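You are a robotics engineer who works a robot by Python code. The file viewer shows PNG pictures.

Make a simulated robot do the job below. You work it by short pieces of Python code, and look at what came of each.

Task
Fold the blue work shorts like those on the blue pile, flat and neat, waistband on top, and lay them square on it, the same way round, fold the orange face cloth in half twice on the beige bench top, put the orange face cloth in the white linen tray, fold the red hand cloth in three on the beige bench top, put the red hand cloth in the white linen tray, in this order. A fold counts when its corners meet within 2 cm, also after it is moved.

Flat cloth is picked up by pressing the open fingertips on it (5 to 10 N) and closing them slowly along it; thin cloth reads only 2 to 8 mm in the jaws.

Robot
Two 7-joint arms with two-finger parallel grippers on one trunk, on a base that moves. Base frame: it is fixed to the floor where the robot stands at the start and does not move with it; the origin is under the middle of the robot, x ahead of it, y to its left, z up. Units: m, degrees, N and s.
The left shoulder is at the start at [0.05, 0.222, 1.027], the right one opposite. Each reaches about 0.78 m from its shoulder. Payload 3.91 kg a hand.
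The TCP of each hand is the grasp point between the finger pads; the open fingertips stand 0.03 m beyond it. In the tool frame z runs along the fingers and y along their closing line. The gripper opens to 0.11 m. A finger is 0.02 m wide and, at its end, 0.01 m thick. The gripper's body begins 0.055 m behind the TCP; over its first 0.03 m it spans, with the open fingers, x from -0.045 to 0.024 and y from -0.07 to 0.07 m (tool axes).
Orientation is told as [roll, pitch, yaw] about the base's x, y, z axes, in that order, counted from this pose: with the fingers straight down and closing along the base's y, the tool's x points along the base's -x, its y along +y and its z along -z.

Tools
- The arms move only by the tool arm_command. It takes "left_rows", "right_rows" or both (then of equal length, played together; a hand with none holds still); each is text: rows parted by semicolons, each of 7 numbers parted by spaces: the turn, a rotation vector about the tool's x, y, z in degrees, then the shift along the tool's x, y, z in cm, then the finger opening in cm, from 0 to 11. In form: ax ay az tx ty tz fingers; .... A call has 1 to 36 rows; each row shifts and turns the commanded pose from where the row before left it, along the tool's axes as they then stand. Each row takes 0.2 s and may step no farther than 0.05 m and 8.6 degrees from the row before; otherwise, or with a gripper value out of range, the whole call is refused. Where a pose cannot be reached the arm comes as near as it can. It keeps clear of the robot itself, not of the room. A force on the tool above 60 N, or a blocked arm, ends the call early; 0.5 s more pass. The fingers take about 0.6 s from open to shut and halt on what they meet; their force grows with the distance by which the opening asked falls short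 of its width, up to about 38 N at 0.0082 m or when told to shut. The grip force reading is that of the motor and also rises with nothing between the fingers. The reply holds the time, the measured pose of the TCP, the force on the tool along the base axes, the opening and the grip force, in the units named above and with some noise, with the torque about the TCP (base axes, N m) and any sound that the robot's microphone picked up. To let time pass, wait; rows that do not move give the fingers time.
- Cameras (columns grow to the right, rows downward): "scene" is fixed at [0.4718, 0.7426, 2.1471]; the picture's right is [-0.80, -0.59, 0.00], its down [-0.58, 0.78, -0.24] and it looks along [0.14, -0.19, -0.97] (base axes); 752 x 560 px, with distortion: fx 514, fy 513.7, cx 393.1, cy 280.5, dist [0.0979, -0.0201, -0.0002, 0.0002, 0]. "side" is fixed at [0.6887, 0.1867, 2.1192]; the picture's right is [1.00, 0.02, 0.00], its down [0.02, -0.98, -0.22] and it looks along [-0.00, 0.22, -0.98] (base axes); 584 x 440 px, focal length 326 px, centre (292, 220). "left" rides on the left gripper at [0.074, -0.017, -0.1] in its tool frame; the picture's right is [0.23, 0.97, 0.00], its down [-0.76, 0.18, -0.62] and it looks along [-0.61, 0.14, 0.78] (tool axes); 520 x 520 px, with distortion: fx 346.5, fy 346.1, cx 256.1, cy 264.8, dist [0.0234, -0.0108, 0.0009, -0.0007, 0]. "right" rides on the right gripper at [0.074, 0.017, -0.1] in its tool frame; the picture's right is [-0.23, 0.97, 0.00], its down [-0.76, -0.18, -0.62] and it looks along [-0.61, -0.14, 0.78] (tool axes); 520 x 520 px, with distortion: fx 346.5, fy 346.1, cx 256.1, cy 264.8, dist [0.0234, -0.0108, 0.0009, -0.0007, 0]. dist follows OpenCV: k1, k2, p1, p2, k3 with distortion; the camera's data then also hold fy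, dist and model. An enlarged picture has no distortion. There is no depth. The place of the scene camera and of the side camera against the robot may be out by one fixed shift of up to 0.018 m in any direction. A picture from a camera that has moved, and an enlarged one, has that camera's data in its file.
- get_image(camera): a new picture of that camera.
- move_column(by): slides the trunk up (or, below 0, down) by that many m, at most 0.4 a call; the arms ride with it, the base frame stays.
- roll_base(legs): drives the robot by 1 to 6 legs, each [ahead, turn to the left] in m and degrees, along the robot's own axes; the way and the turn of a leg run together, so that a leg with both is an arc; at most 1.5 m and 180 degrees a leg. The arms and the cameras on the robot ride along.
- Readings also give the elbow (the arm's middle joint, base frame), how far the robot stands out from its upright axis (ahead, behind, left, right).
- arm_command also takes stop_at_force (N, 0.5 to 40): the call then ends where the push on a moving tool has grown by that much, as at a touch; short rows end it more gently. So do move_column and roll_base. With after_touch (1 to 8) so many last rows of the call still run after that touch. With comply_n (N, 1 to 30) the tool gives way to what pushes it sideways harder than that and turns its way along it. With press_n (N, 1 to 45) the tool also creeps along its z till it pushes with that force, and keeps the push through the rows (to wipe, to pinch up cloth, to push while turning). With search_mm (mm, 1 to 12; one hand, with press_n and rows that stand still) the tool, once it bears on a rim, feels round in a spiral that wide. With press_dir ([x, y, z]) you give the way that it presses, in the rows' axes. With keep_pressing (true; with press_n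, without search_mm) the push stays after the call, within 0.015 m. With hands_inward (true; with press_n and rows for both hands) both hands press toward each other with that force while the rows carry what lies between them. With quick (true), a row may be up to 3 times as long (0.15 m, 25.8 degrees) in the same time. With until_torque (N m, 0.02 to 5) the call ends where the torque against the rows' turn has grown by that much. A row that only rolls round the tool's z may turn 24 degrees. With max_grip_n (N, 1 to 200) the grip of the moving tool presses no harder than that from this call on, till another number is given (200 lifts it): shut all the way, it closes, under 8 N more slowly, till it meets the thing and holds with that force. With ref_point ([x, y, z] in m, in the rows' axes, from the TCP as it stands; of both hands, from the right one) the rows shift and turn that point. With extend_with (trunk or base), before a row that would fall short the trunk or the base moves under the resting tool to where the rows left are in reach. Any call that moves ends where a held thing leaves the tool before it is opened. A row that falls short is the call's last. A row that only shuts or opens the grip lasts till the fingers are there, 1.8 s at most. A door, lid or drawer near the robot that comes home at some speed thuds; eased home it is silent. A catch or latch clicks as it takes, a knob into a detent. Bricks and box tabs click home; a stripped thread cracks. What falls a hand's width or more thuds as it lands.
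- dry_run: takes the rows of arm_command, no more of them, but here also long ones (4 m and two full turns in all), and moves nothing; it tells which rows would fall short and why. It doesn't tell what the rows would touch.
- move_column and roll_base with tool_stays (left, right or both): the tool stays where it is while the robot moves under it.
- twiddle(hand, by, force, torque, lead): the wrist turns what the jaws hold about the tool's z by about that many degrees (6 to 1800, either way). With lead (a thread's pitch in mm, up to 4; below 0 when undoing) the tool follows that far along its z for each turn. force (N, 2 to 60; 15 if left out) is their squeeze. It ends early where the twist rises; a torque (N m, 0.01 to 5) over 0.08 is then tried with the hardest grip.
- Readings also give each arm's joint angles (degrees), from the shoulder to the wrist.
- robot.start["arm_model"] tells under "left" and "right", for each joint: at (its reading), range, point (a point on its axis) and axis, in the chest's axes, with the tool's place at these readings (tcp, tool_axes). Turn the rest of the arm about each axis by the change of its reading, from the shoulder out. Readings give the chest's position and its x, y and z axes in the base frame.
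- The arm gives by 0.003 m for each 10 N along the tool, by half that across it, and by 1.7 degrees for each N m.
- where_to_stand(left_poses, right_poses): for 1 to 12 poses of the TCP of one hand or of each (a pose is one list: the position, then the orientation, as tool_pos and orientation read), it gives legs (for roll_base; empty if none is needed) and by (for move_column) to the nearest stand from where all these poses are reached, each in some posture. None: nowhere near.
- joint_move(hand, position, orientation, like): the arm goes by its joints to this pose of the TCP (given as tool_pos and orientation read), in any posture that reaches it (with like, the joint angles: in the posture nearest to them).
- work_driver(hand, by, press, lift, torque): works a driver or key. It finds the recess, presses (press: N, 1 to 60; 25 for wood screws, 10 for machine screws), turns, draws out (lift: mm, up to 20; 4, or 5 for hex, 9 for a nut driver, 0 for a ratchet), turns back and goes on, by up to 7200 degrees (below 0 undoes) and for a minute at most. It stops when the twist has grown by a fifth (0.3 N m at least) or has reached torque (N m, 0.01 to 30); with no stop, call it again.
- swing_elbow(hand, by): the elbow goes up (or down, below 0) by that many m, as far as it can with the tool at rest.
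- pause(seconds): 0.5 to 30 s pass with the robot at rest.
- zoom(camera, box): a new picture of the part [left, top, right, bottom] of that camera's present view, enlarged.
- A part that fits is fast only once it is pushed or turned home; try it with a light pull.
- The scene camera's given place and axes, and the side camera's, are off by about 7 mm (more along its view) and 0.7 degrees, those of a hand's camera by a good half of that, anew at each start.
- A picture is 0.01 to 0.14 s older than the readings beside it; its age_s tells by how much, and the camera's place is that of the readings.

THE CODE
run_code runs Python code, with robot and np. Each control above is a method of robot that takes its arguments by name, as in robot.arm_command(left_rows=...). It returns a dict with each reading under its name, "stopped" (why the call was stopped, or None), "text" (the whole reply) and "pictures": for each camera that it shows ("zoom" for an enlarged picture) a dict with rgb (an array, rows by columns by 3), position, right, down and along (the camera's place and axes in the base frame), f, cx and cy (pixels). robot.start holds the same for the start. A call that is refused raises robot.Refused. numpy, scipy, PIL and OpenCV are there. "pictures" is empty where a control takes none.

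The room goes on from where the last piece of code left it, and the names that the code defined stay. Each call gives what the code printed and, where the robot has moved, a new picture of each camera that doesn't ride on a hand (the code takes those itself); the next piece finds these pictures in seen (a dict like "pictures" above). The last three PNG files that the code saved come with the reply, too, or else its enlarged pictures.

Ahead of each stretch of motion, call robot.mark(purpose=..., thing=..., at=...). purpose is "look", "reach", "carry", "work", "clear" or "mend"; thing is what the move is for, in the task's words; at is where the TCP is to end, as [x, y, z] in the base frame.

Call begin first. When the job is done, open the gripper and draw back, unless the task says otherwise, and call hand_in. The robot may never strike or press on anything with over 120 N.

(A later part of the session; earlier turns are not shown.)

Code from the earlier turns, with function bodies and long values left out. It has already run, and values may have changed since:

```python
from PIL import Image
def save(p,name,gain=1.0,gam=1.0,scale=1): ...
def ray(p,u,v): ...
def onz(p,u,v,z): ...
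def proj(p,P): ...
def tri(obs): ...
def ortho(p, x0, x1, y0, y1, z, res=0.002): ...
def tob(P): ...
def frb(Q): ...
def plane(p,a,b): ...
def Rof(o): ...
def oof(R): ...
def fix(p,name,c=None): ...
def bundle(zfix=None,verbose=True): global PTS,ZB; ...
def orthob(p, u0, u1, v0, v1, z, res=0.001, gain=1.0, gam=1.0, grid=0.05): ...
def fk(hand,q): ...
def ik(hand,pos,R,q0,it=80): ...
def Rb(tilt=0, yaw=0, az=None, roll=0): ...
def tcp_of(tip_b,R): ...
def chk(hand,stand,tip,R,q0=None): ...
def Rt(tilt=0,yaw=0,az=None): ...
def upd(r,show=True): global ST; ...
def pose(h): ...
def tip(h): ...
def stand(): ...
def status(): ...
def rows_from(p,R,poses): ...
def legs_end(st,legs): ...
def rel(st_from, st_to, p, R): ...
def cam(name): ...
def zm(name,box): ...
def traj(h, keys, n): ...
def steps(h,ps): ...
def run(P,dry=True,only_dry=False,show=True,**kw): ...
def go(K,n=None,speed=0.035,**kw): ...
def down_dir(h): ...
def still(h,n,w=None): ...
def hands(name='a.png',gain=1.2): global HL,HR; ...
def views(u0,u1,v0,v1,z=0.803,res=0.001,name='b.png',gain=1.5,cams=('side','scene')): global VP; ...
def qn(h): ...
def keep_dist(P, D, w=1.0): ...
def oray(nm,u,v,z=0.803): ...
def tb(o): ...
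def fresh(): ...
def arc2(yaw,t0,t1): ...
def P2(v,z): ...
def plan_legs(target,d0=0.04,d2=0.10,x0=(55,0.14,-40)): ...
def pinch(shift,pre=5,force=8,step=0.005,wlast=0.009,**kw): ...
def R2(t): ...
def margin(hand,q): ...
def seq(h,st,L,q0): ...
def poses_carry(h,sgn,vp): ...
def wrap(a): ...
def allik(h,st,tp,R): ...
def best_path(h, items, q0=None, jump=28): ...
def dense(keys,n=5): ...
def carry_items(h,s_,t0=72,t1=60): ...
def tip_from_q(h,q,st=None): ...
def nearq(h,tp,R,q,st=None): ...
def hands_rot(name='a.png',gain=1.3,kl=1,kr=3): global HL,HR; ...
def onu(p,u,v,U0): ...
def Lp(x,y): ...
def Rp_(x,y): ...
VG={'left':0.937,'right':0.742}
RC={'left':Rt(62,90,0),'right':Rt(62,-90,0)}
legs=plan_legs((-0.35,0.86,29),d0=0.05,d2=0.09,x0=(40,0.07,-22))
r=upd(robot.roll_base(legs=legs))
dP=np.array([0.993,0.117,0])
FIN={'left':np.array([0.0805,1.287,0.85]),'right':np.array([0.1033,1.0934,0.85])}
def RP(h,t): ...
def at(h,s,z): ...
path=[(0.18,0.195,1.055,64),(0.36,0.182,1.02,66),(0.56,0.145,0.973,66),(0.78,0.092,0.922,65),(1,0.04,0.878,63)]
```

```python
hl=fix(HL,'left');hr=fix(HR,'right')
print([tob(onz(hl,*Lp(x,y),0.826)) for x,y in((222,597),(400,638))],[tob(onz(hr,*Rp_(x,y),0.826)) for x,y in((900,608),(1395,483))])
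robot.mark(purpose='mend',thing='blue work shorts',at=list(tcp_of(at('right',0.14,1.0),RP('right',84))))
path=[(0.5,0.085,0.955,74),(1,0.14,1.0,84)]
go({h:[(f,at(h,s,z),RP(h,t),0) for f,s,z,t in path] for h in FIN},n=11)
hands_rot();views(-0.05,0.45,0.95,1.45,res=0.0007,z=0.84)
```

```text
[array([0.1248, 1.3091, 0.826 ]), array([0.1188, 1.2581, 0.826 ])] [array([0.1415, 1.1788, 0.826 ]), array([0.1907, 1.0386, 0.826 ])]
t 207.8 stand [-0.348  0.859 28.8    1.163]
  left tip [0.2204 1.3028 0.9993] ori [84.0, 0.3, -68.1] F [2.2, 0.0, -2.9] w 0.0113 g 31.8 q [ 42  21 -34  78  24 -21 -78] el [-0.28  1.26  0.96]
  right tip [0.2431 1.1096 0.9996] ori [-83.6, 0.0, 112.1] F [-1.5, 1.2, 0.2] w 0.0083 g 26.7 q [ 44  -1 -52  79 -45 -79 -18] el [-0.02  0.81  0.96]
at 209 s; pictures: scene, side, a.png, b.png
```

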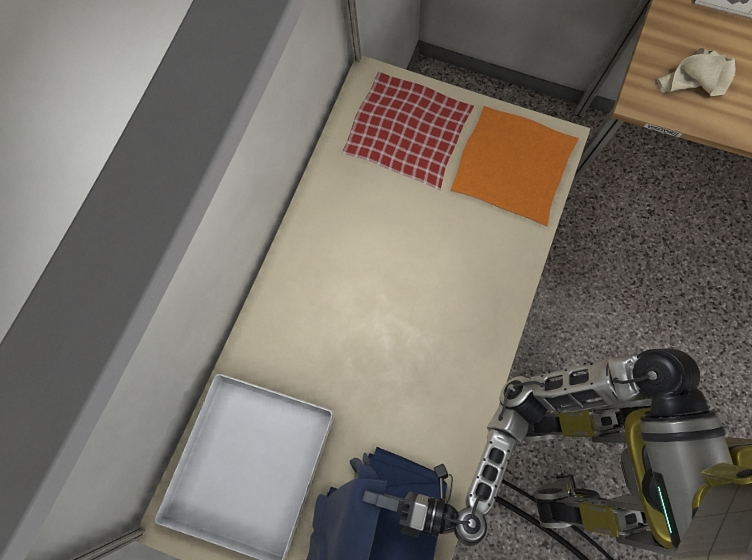

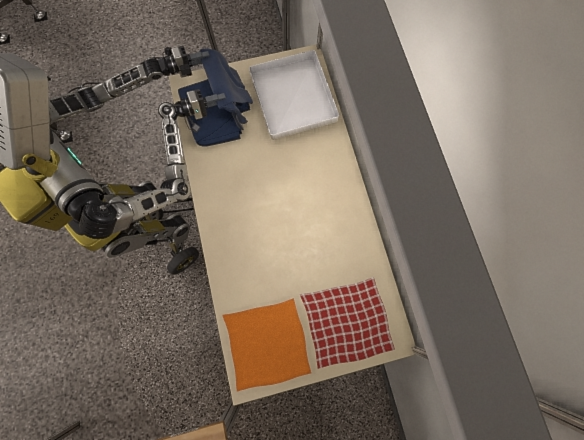

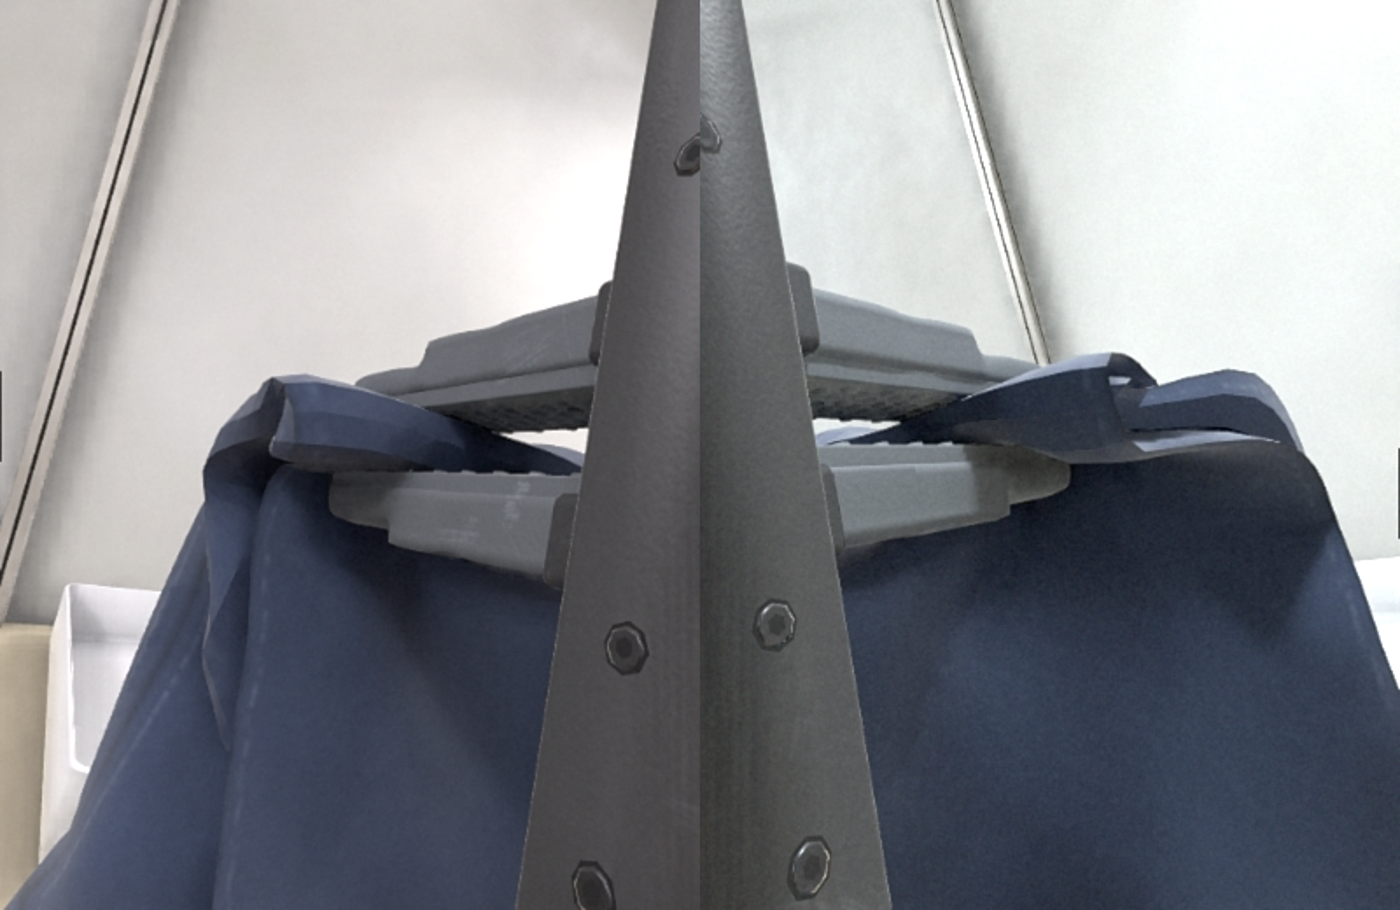

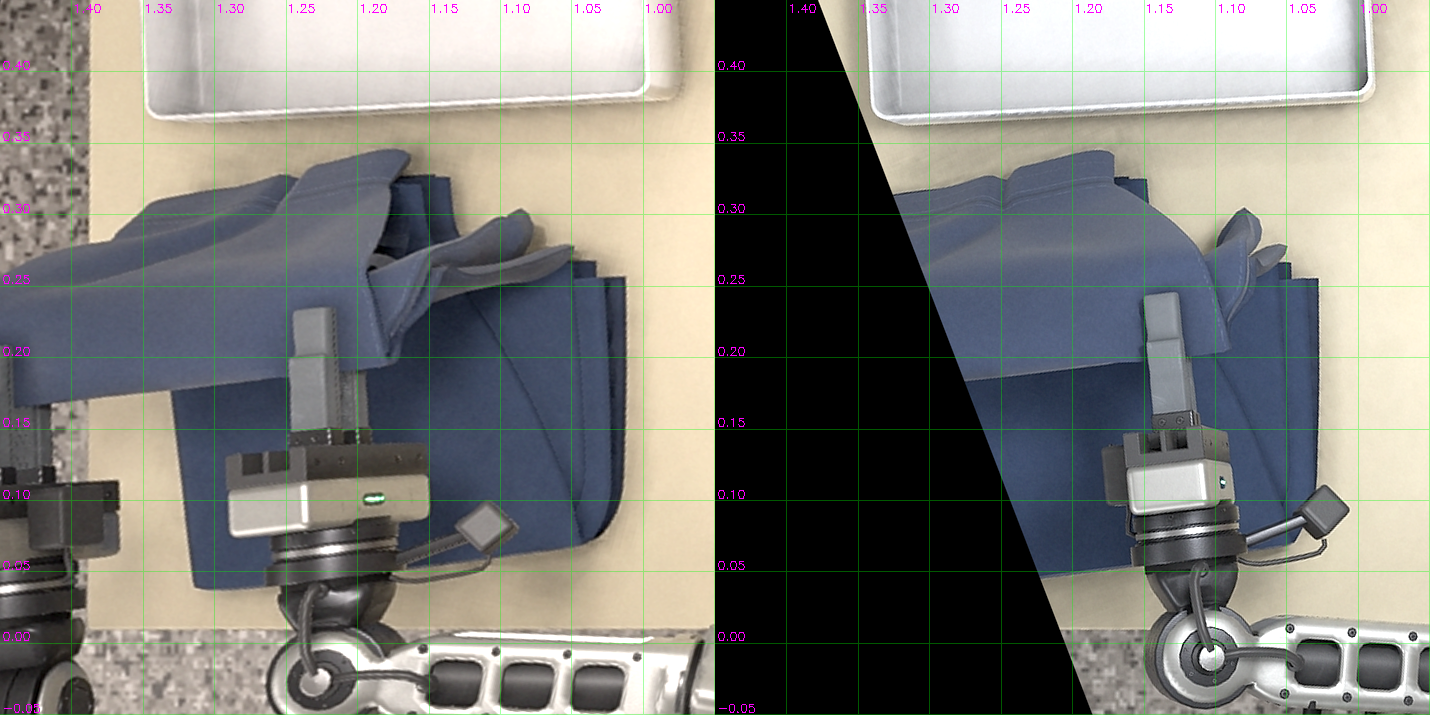

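```python
robot.mark(purpose='carry',thing='blue work shorts',at=list(tcp_of(at('right',0,0.852),RP('right',62))))
path=[(0.2,0.143,0.984,86),(0.6,0.092,0.968,86),(1,0.052,0.935,80)]
go({h:[(f,at(h,s,z),RP(h,t),0) for f,s,z,t in path] for h in FIN},n=11)
hands_rot();views(-0.05,0.45,0.95,1.45,res=0.0007,z=0.84)
```

```text
t 211.3 stand [-0.348  0.859 28.8    1.163]
  left tip [0.1317 1.2932 0.9347] ori [80.1, -0.1, -68.0] F [5.0, 0.0, -1.3] w 0.0113 g 32.2 q [ 23  28 -27  96  22 -24 -78] el [-0.37  1.25  0.92]
  right tip [0.1546 1.0999 0.9348] ori [-80.3, -0.1, 111.9] F [2.2, 2.7, 1.1] w 0.0083 g 26.2 q [ 32  -2 -59  87 -52 -87 -15] el [-0.07  0.79  0.92]
at 211 s; pictures: scene, side, a.png, b.png
```

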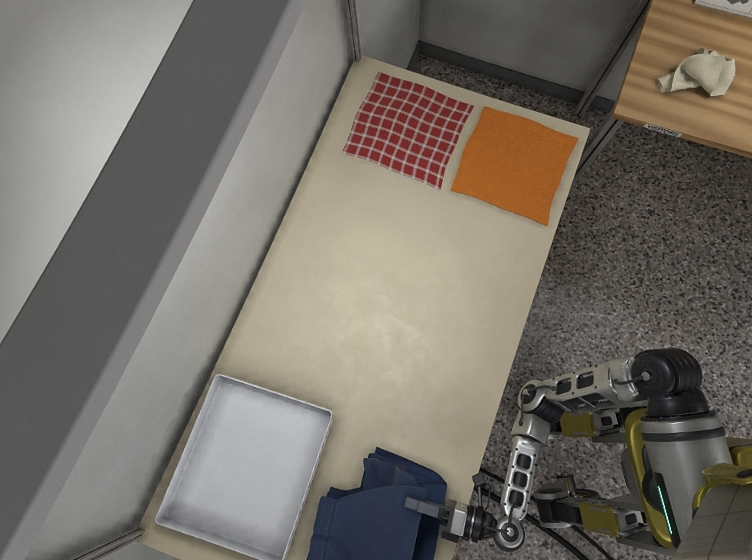

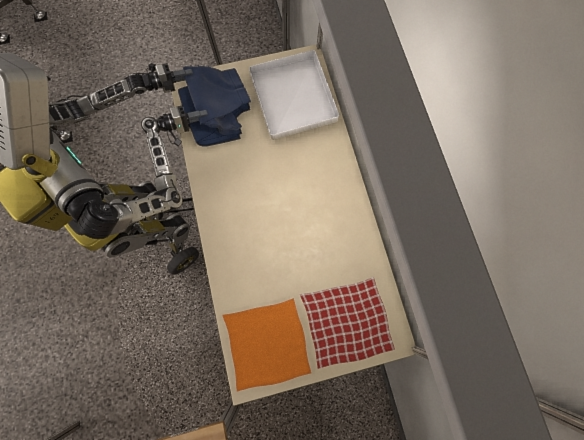

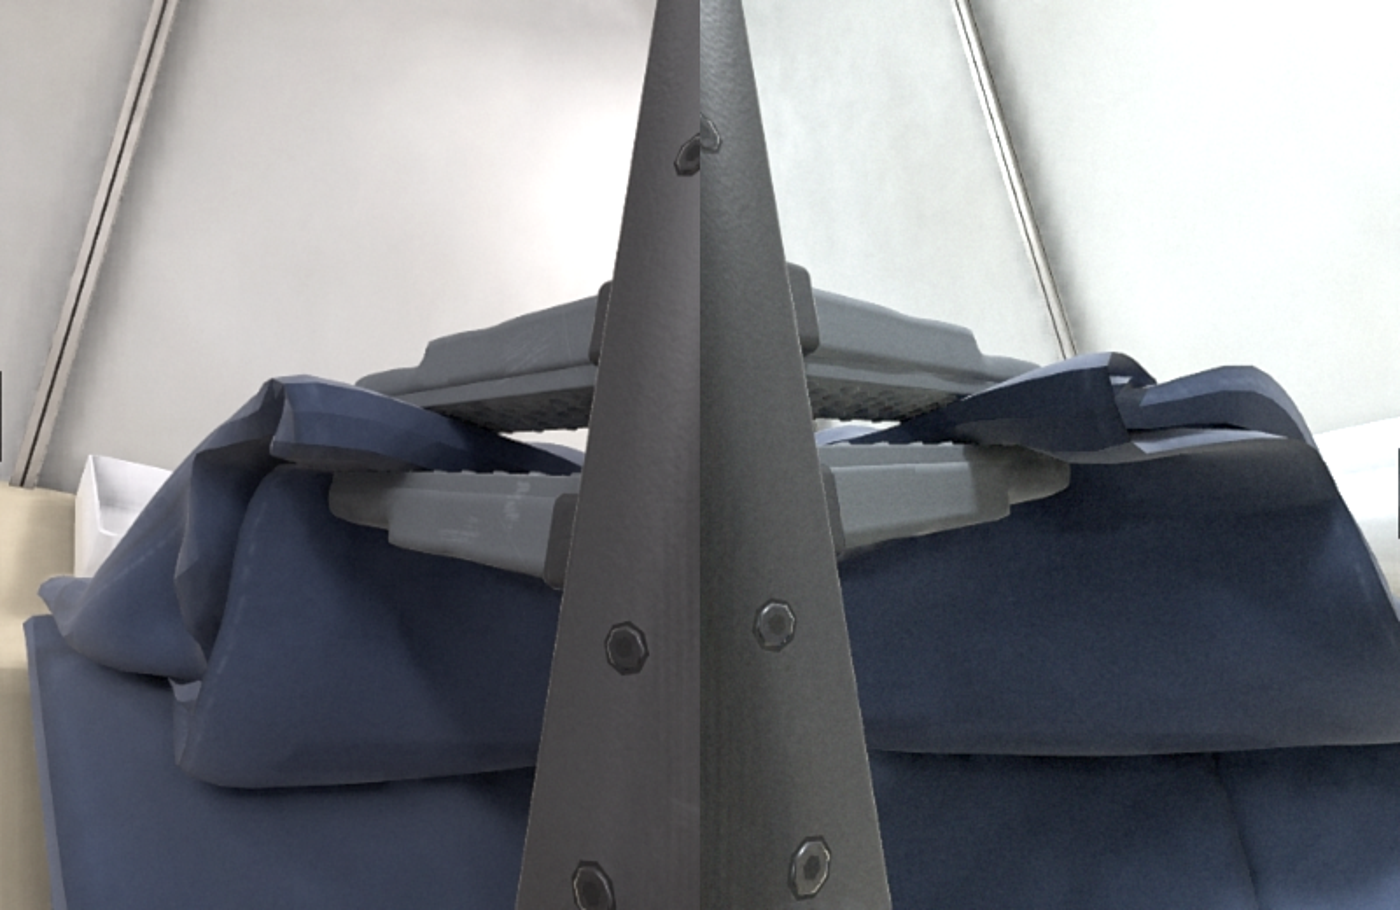

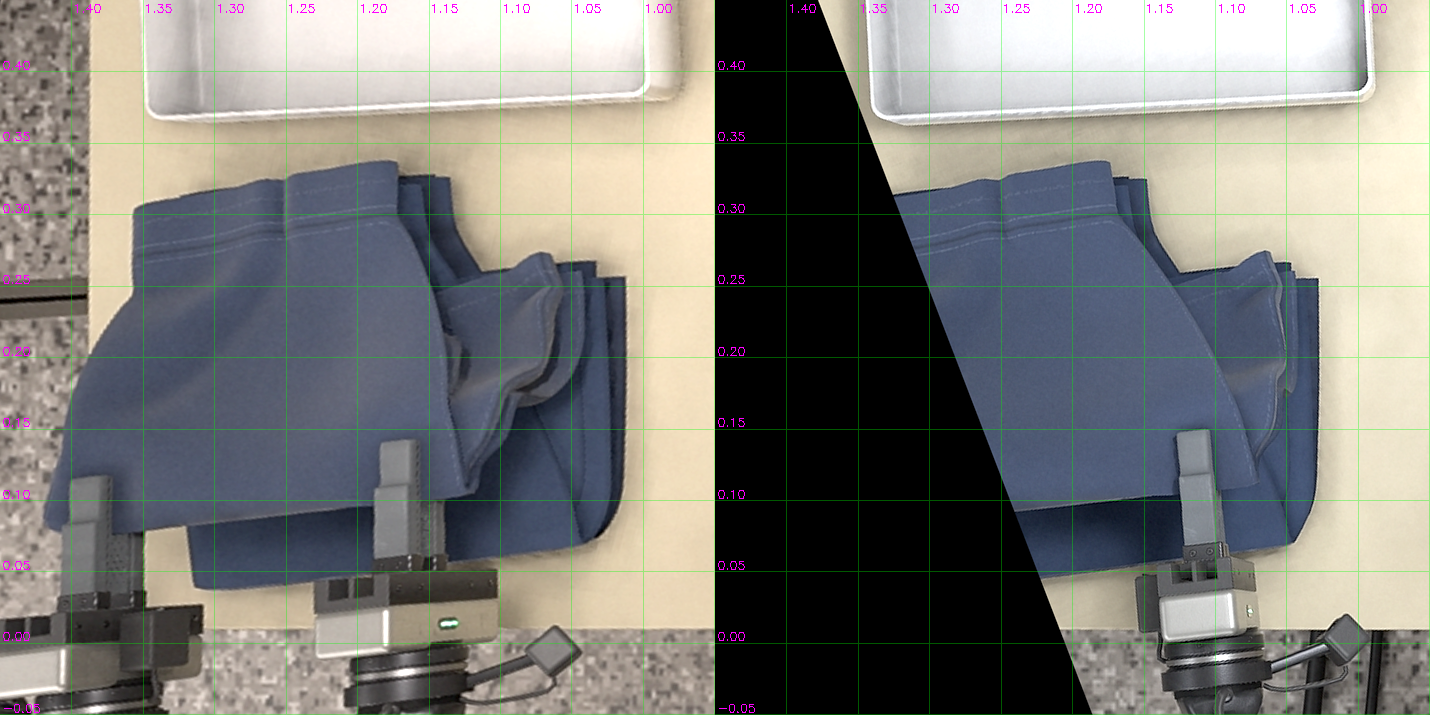

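```python
path=[(0.55,0.008,0.89,70),(1,-0.003,0.853,62)]
go({h:[(f,at(h,s,z),RP(h,t),0) for f,s,z,t in path] for h in FIN},n=10)
hands_rot();views(-0.05,0.45,0.95,1.45,res=0.0007,z=0.84)
```

```text
t 213.7 stand [-0.348  0.859 28.8    1.163]
  left tip [0.077  1.2863 0.8547] ori [61.8, 0.0, -67.8] F [2.6, 0.4, -0.4] w 0.0115 g 32.4 q [ 18  34 -30 101  26 -38 -75] el [-0.4   1.26  0.93]
  right tip [0.1006 1.0929 0.8532] ori [-61.9, 0.0, 112.1] F [0.8, 2.0, 1.4] w 0.0083 g 26.1 q [ 24  -5 -57  88 -42 -91 -17] el [-0.1   0.79  0.9 ]
at 214 s; pictures: scene, side, a.png, b.png
```

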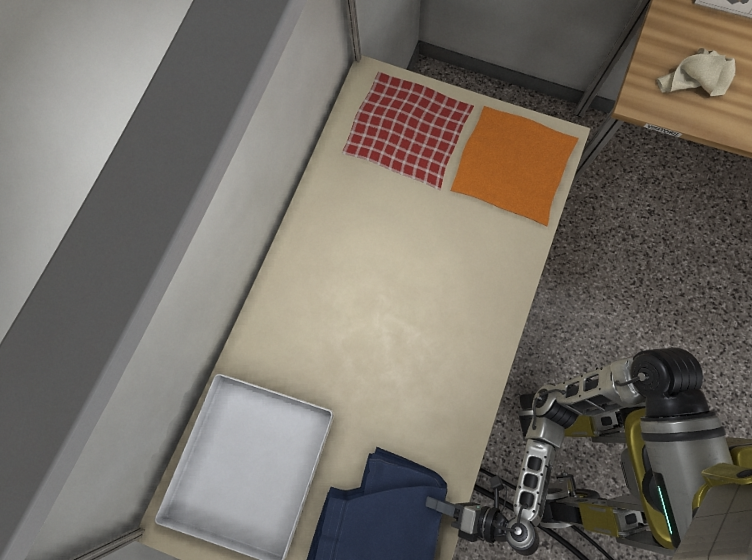

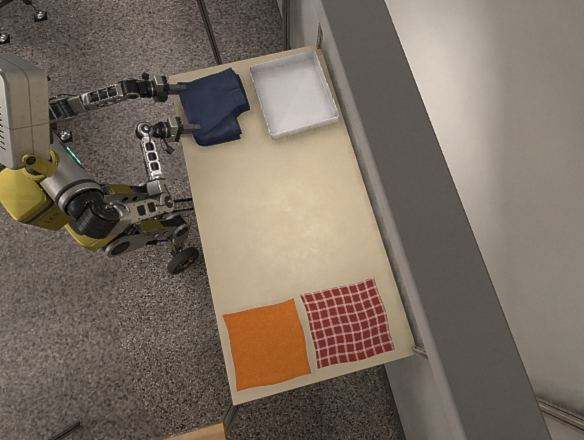

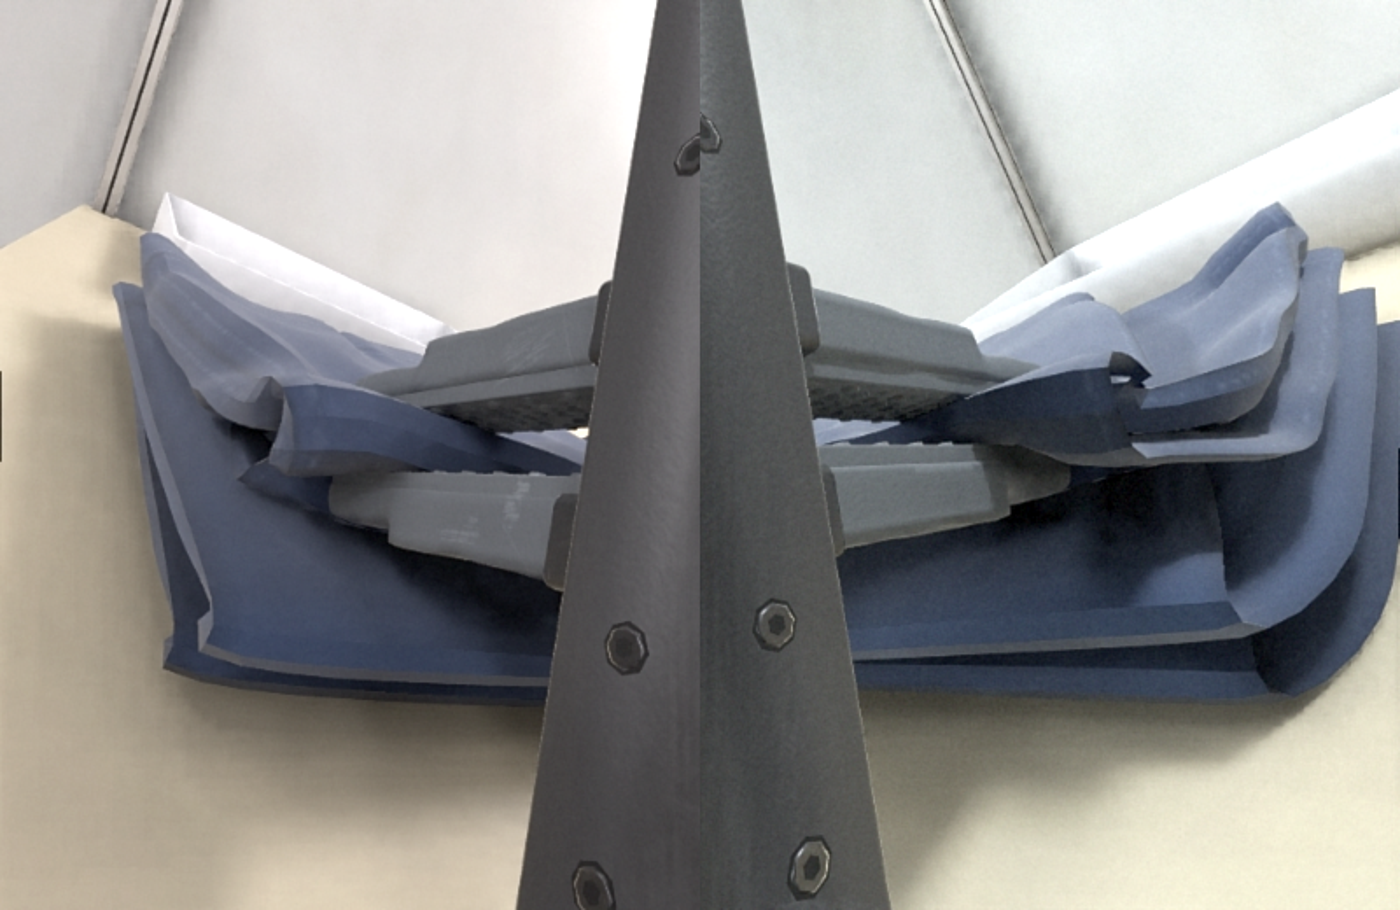

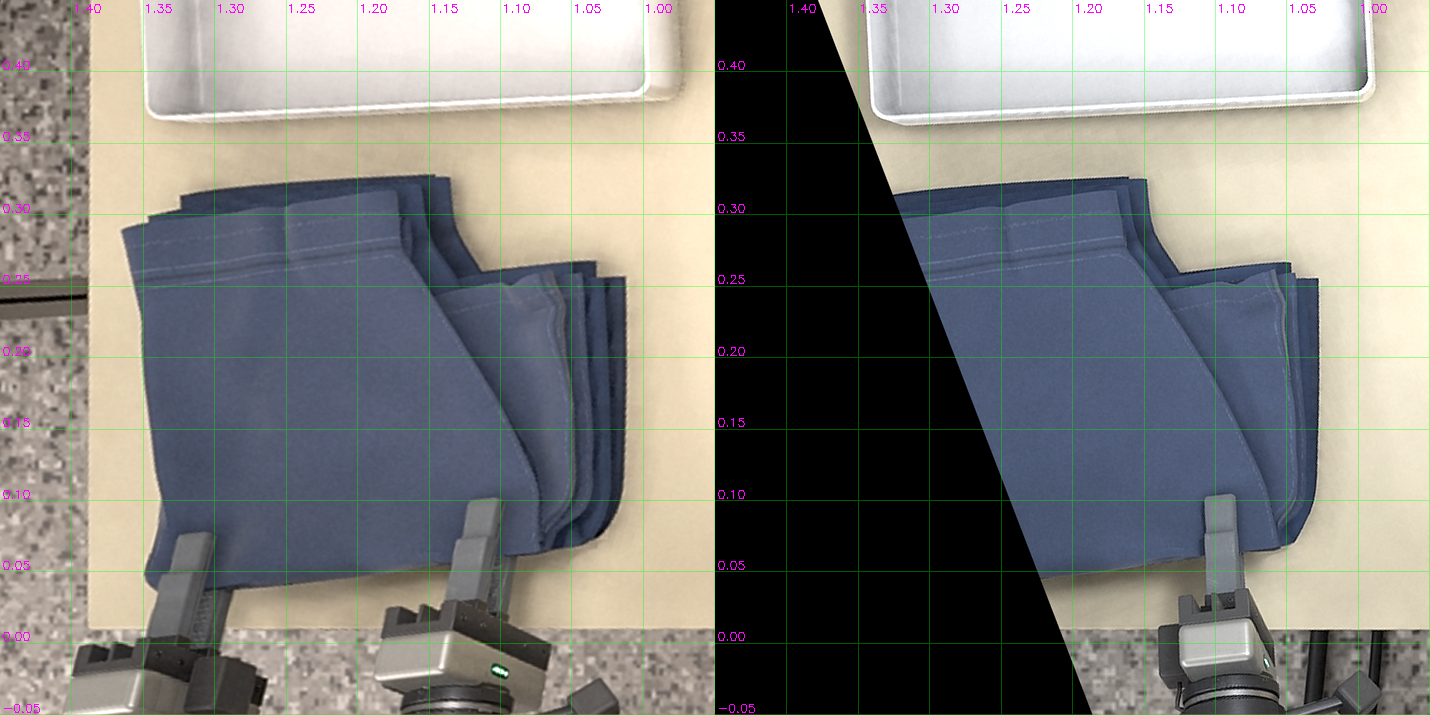

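```python
a=zm('left',[170,40,410,280])
Image.fromarray((np.clip(np.rot90(a['rgb'],1)/255*1.9,0,1)**0.7*255).astype(np.uint8)).resize((1000,1000),Image.BICUBIC).save('a.png')
hl=fix(HL,'left');print(tob(onz(hl,*Lp(240,481),0.828)),tob(onz(hl,*Lp(240,481),0.835)))
```

```text
[0.0959 1.3081 0.828 ] [0.0808 1.3117 0.835 ]
at 214 s; pictures: a.png
```

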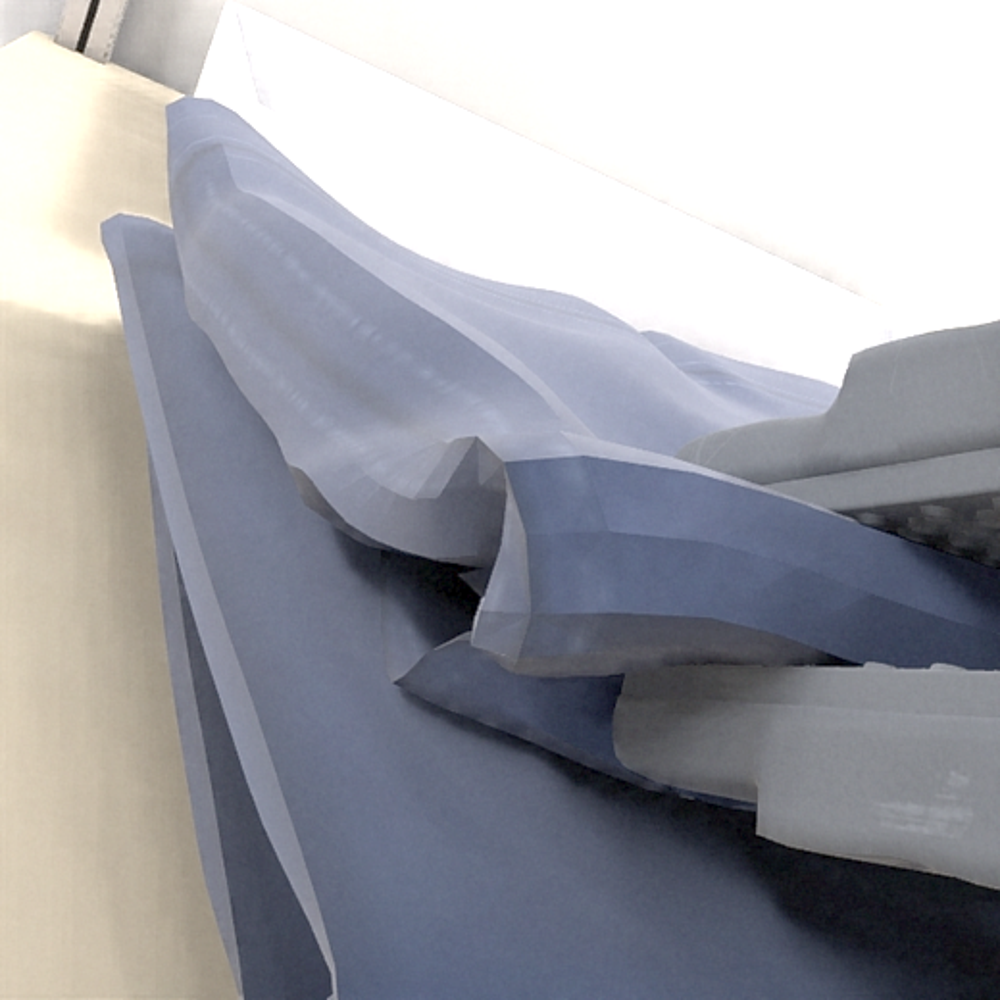

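```python
ds={'left':-0.011,'right':-0.004}
go({h:[(1,at(h,ds[h],0.848),RP(h,64),0)] for h in FIN},n=3)
robot.mark(purpose='clear',thing='blue work shorts',at=list(tcp_of(at('right',-0.075,0.865),RP('right',64))))
P={}
for h in FIN:
    R=RP(h,64);P[h]=[(tcp_of(at(h,ds[h]+s,z),R),R,w) for s,z,w in [(0,0.849,0.02),(0.002,0.852,0.03),(0.002,0.853,0.034),(-0.008,0.853,0.036),(-0.022,0.854,0.038),(-0.04,0.856,0.04),(-0.058,0.86,0.04),(-0.07,0.865,0.04)]]
run(P)
hands_rot();views(-0.05,0.45,0.95,1.45,res=0.0007,z=0.84)
```

```text
t 214.9 stand [-0.348  0.859 28.8    1.163]
  left tip [0.0704 1.2857 0.8475] ori [64.0, -0.2, -67.8] F [4.6, 0.4, 0.4] w 0.0115 g 32.1 q [ 15  34 -29 101  24 -34 -75] el [-0.41  1.26  0.92]
  right tip [0.0993 1.0931 0.8491] ori [-64.1, 0.1, 112.1] F [0.7, 0.1, 2.5] w 0.0083 g 26.6 q [ 24  -5 -59  87 -45 -90 -15] el [-0.1   0.79  0.9 ]
t 218.0 stand [-0.348  0.859 28.8    1.162]
  left tip [-0.0001  1.2773  0.8645] ori [64.0, 0.1, -67.8] F [3.0, 2.3, -2.1] w 0.0409 g 0.0 q [  1  42 -20 116  23 -35 -71] el [-0.48  1.26  0.94]
  right tip [0.0302 1.0845 0.864 ] ori [-64.1, -0.3, 112.0] F [0.4, 2.1, -0.4] w 0.0398 g 0.4 q [  22   -6  -68   95  -47 -101  -14] el [-0.12  0.79  0.89]
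at 218 s; pictures: scene, side, a.png, b.png
```

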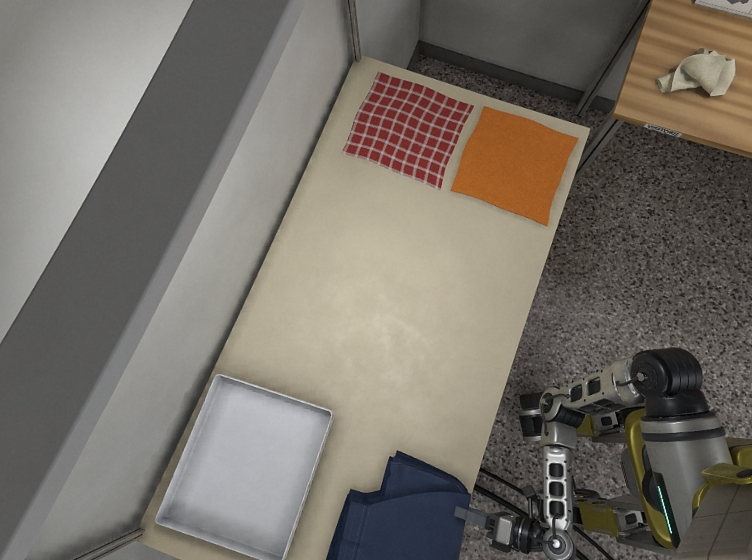

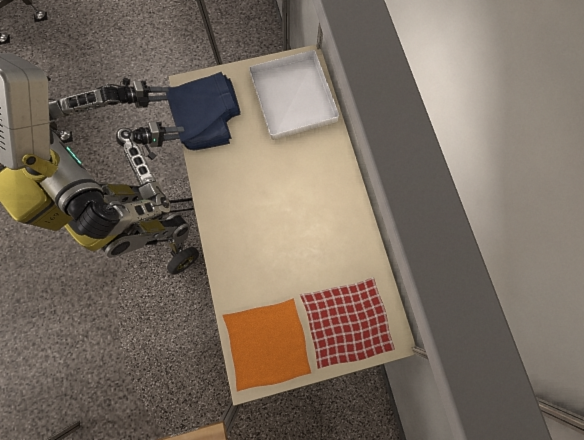

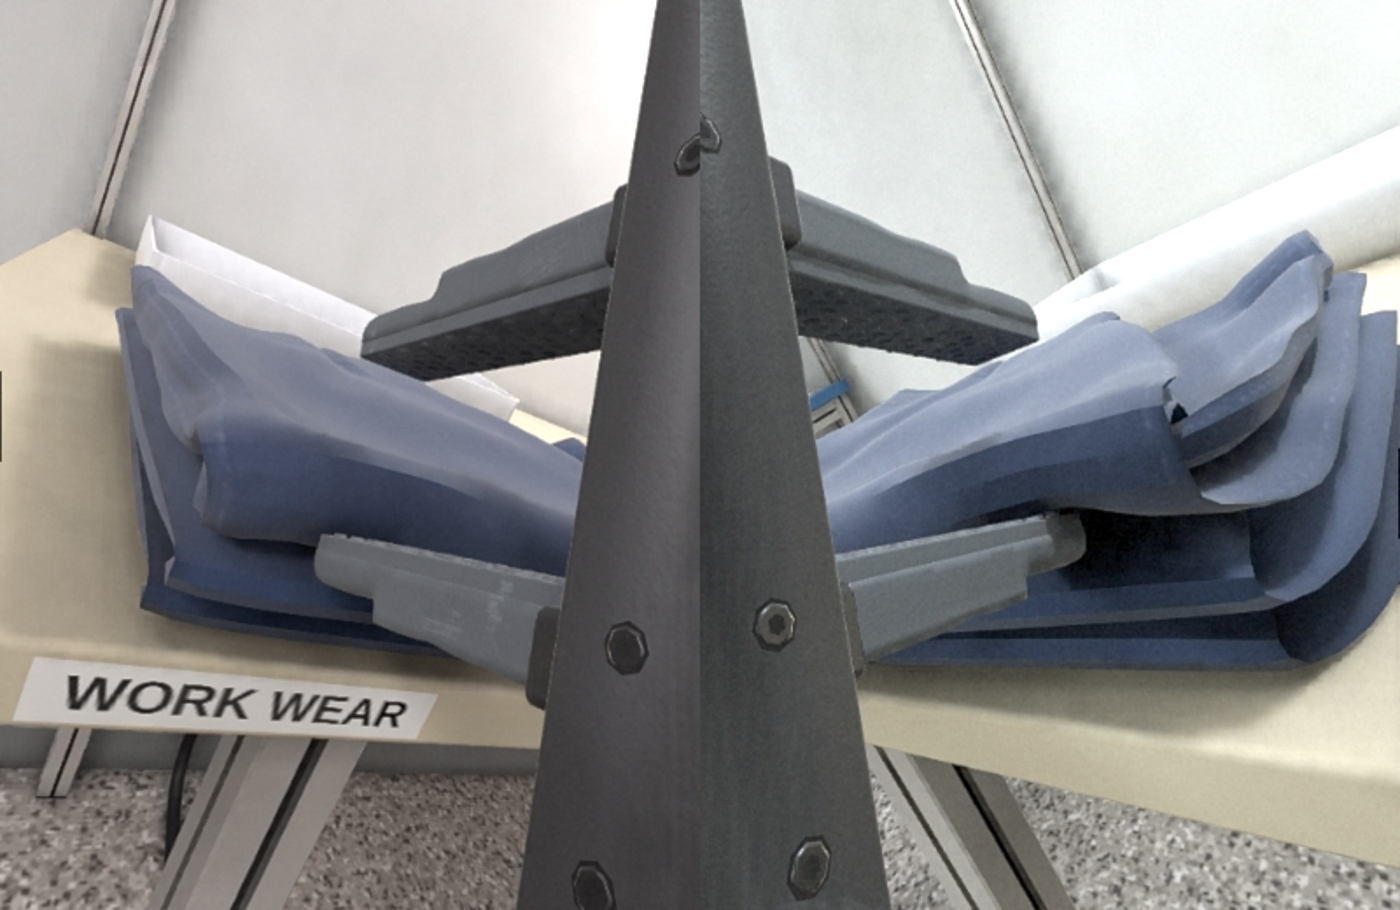

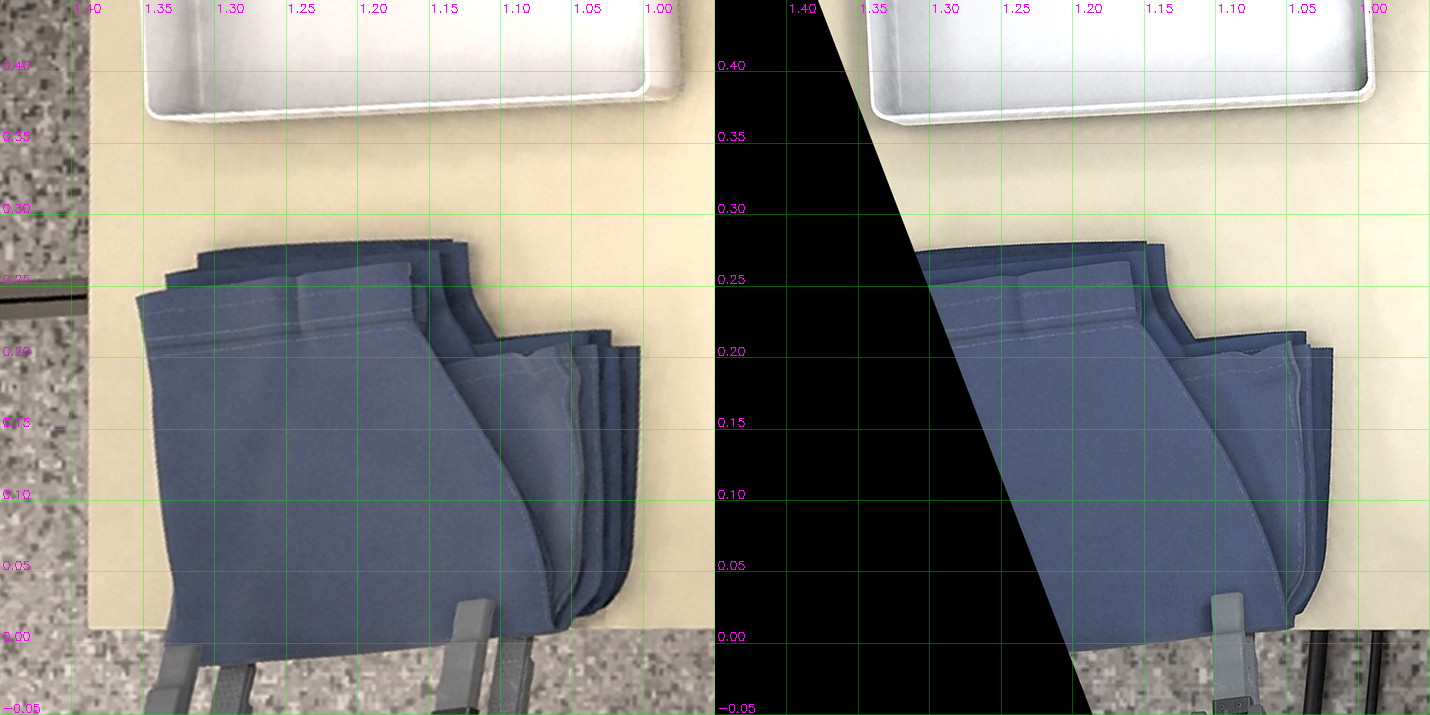

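```python
import inspect
status()
views(-0.1,0.45,0.9,1.45,z=0.83,res=0.0008)
hands()
```

```text
t 218.0 stand [-0.348  0.859 28.8    1.162]
  left tip [-0.0001  1.2773  0.8645] ori [64.0, 0.1, -67.8] F [3.0, 2.3, -2.1] w 0.0409 g 0.0 q [  1  42 -20 116  23 -35 -71] el [-0.48  1.26  0.94]
  right tip [0.0302 1.0845 0.864 ] ori [-64.1, -0.3, 112.0] F [0.4, 2.1, -0.4] w 0.0398 g 0.4 q [  22   -6  -68   95  -47 -101  -14] el [-0.12  0.79  0.89]
at 218 s; pictures: b.png, a.png
```

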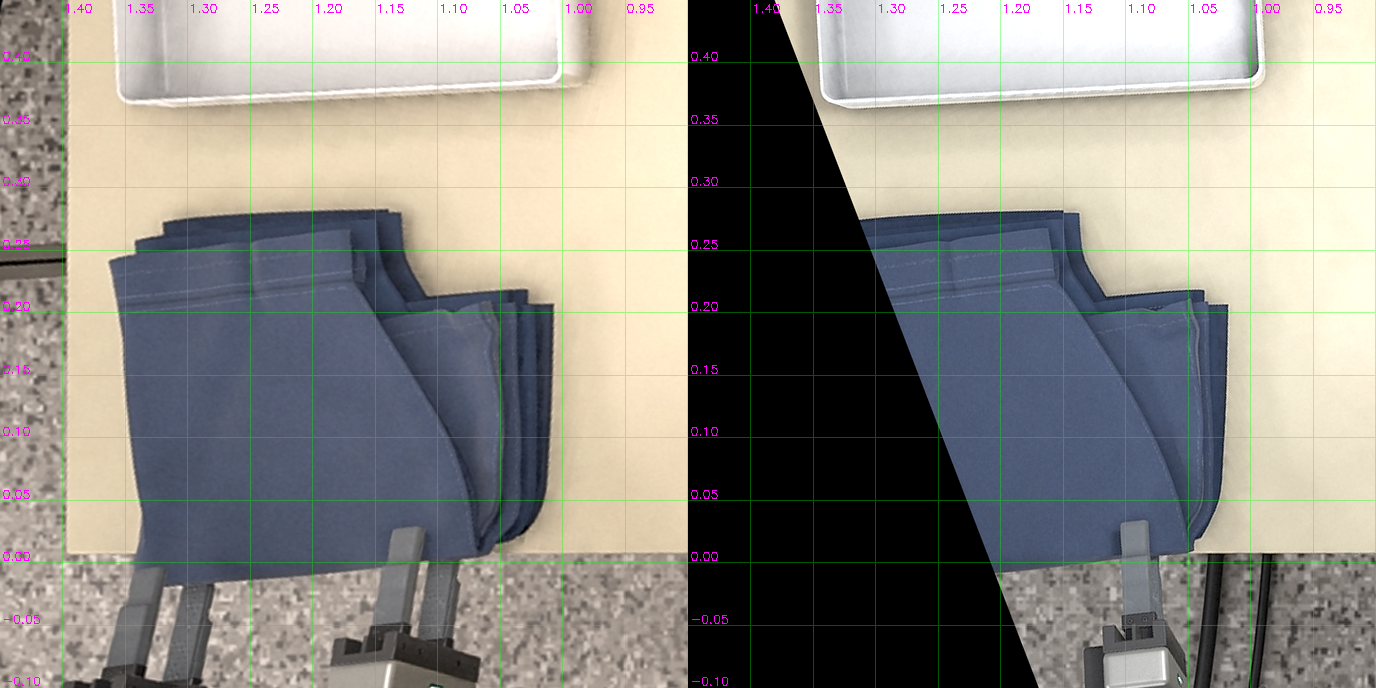

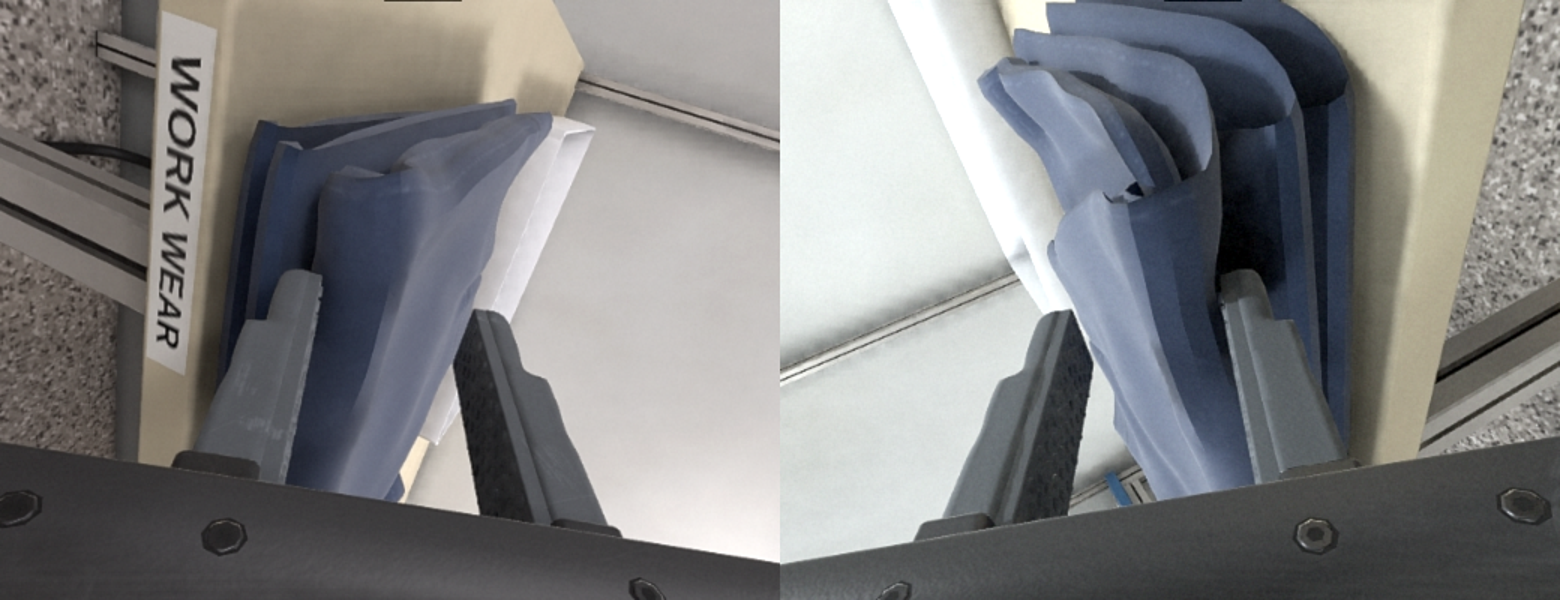

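```python
print(FIN,dP)
dd=np.array([np.cos(np.radians(6.7)),np.sin(np.radians(6.7)),0]);yup=dd*np.cos(np.radians(64))+np.array([0,0,np.sin(np.radians(64))])
LOW={h:tip(h)-yup*0.02 for h in('left','right')};print(LOW)
def lowk(h,s,z,w,dv=0):
    p=LOW[h]+dd*s+np.array([0,dv,0]);p[2]=z;return p+yup*w/2
K={h:[(0.5,lowk(h,-0.017,0.840,0.06),RP(h,64),0.06),(1,lowk(h,-0.02,0.817,0.08),RP(h,64),0.08)] for h in LOW}
robot.mark(purpose='mend',thing='blue pile',at=[float(x) for x in tcp_of(K['right'][-1][1],RP('right',64))])
go(K,n=8)
views(-0.1,0.45,0.9,1.45,z=0.83,res=0.0008)
hands()
```

```text
{'left': array([0.0805, 1.287 , 0.85  ]), 'right': array([0.1033, 1.0934, 0.85  ])} [0.993 0.117 0.   ]
{'left': array([-0.0088,  1.2763,  0.8466]), 'right': array([0.0215, 1.0835, 0.846 ])}
t 220.0 stand [-0.348  0.859 28.8    1.163]
  left tip [-0.0119  1.2764  0.8531] ori [64.0, 0.1, -68.1] F [2.5, 0.0, -0.1] w 0.08 g 0.0 q [ -2  44 -20 116  22 -32 -71] el [-0.5   1.26  0.94]
  right tip [0.0192 1.0835 0.8529] ori [-64.0, 0.1, 112.1] F [0.6, 1.1, 1.7] w 0.0798 g 0.1 q [  22   -6  -70   94  -47 -102  -11] el [-0.12  0.78  0.89]
at 220 s; pictures: scene, side, b.png, a.png
```

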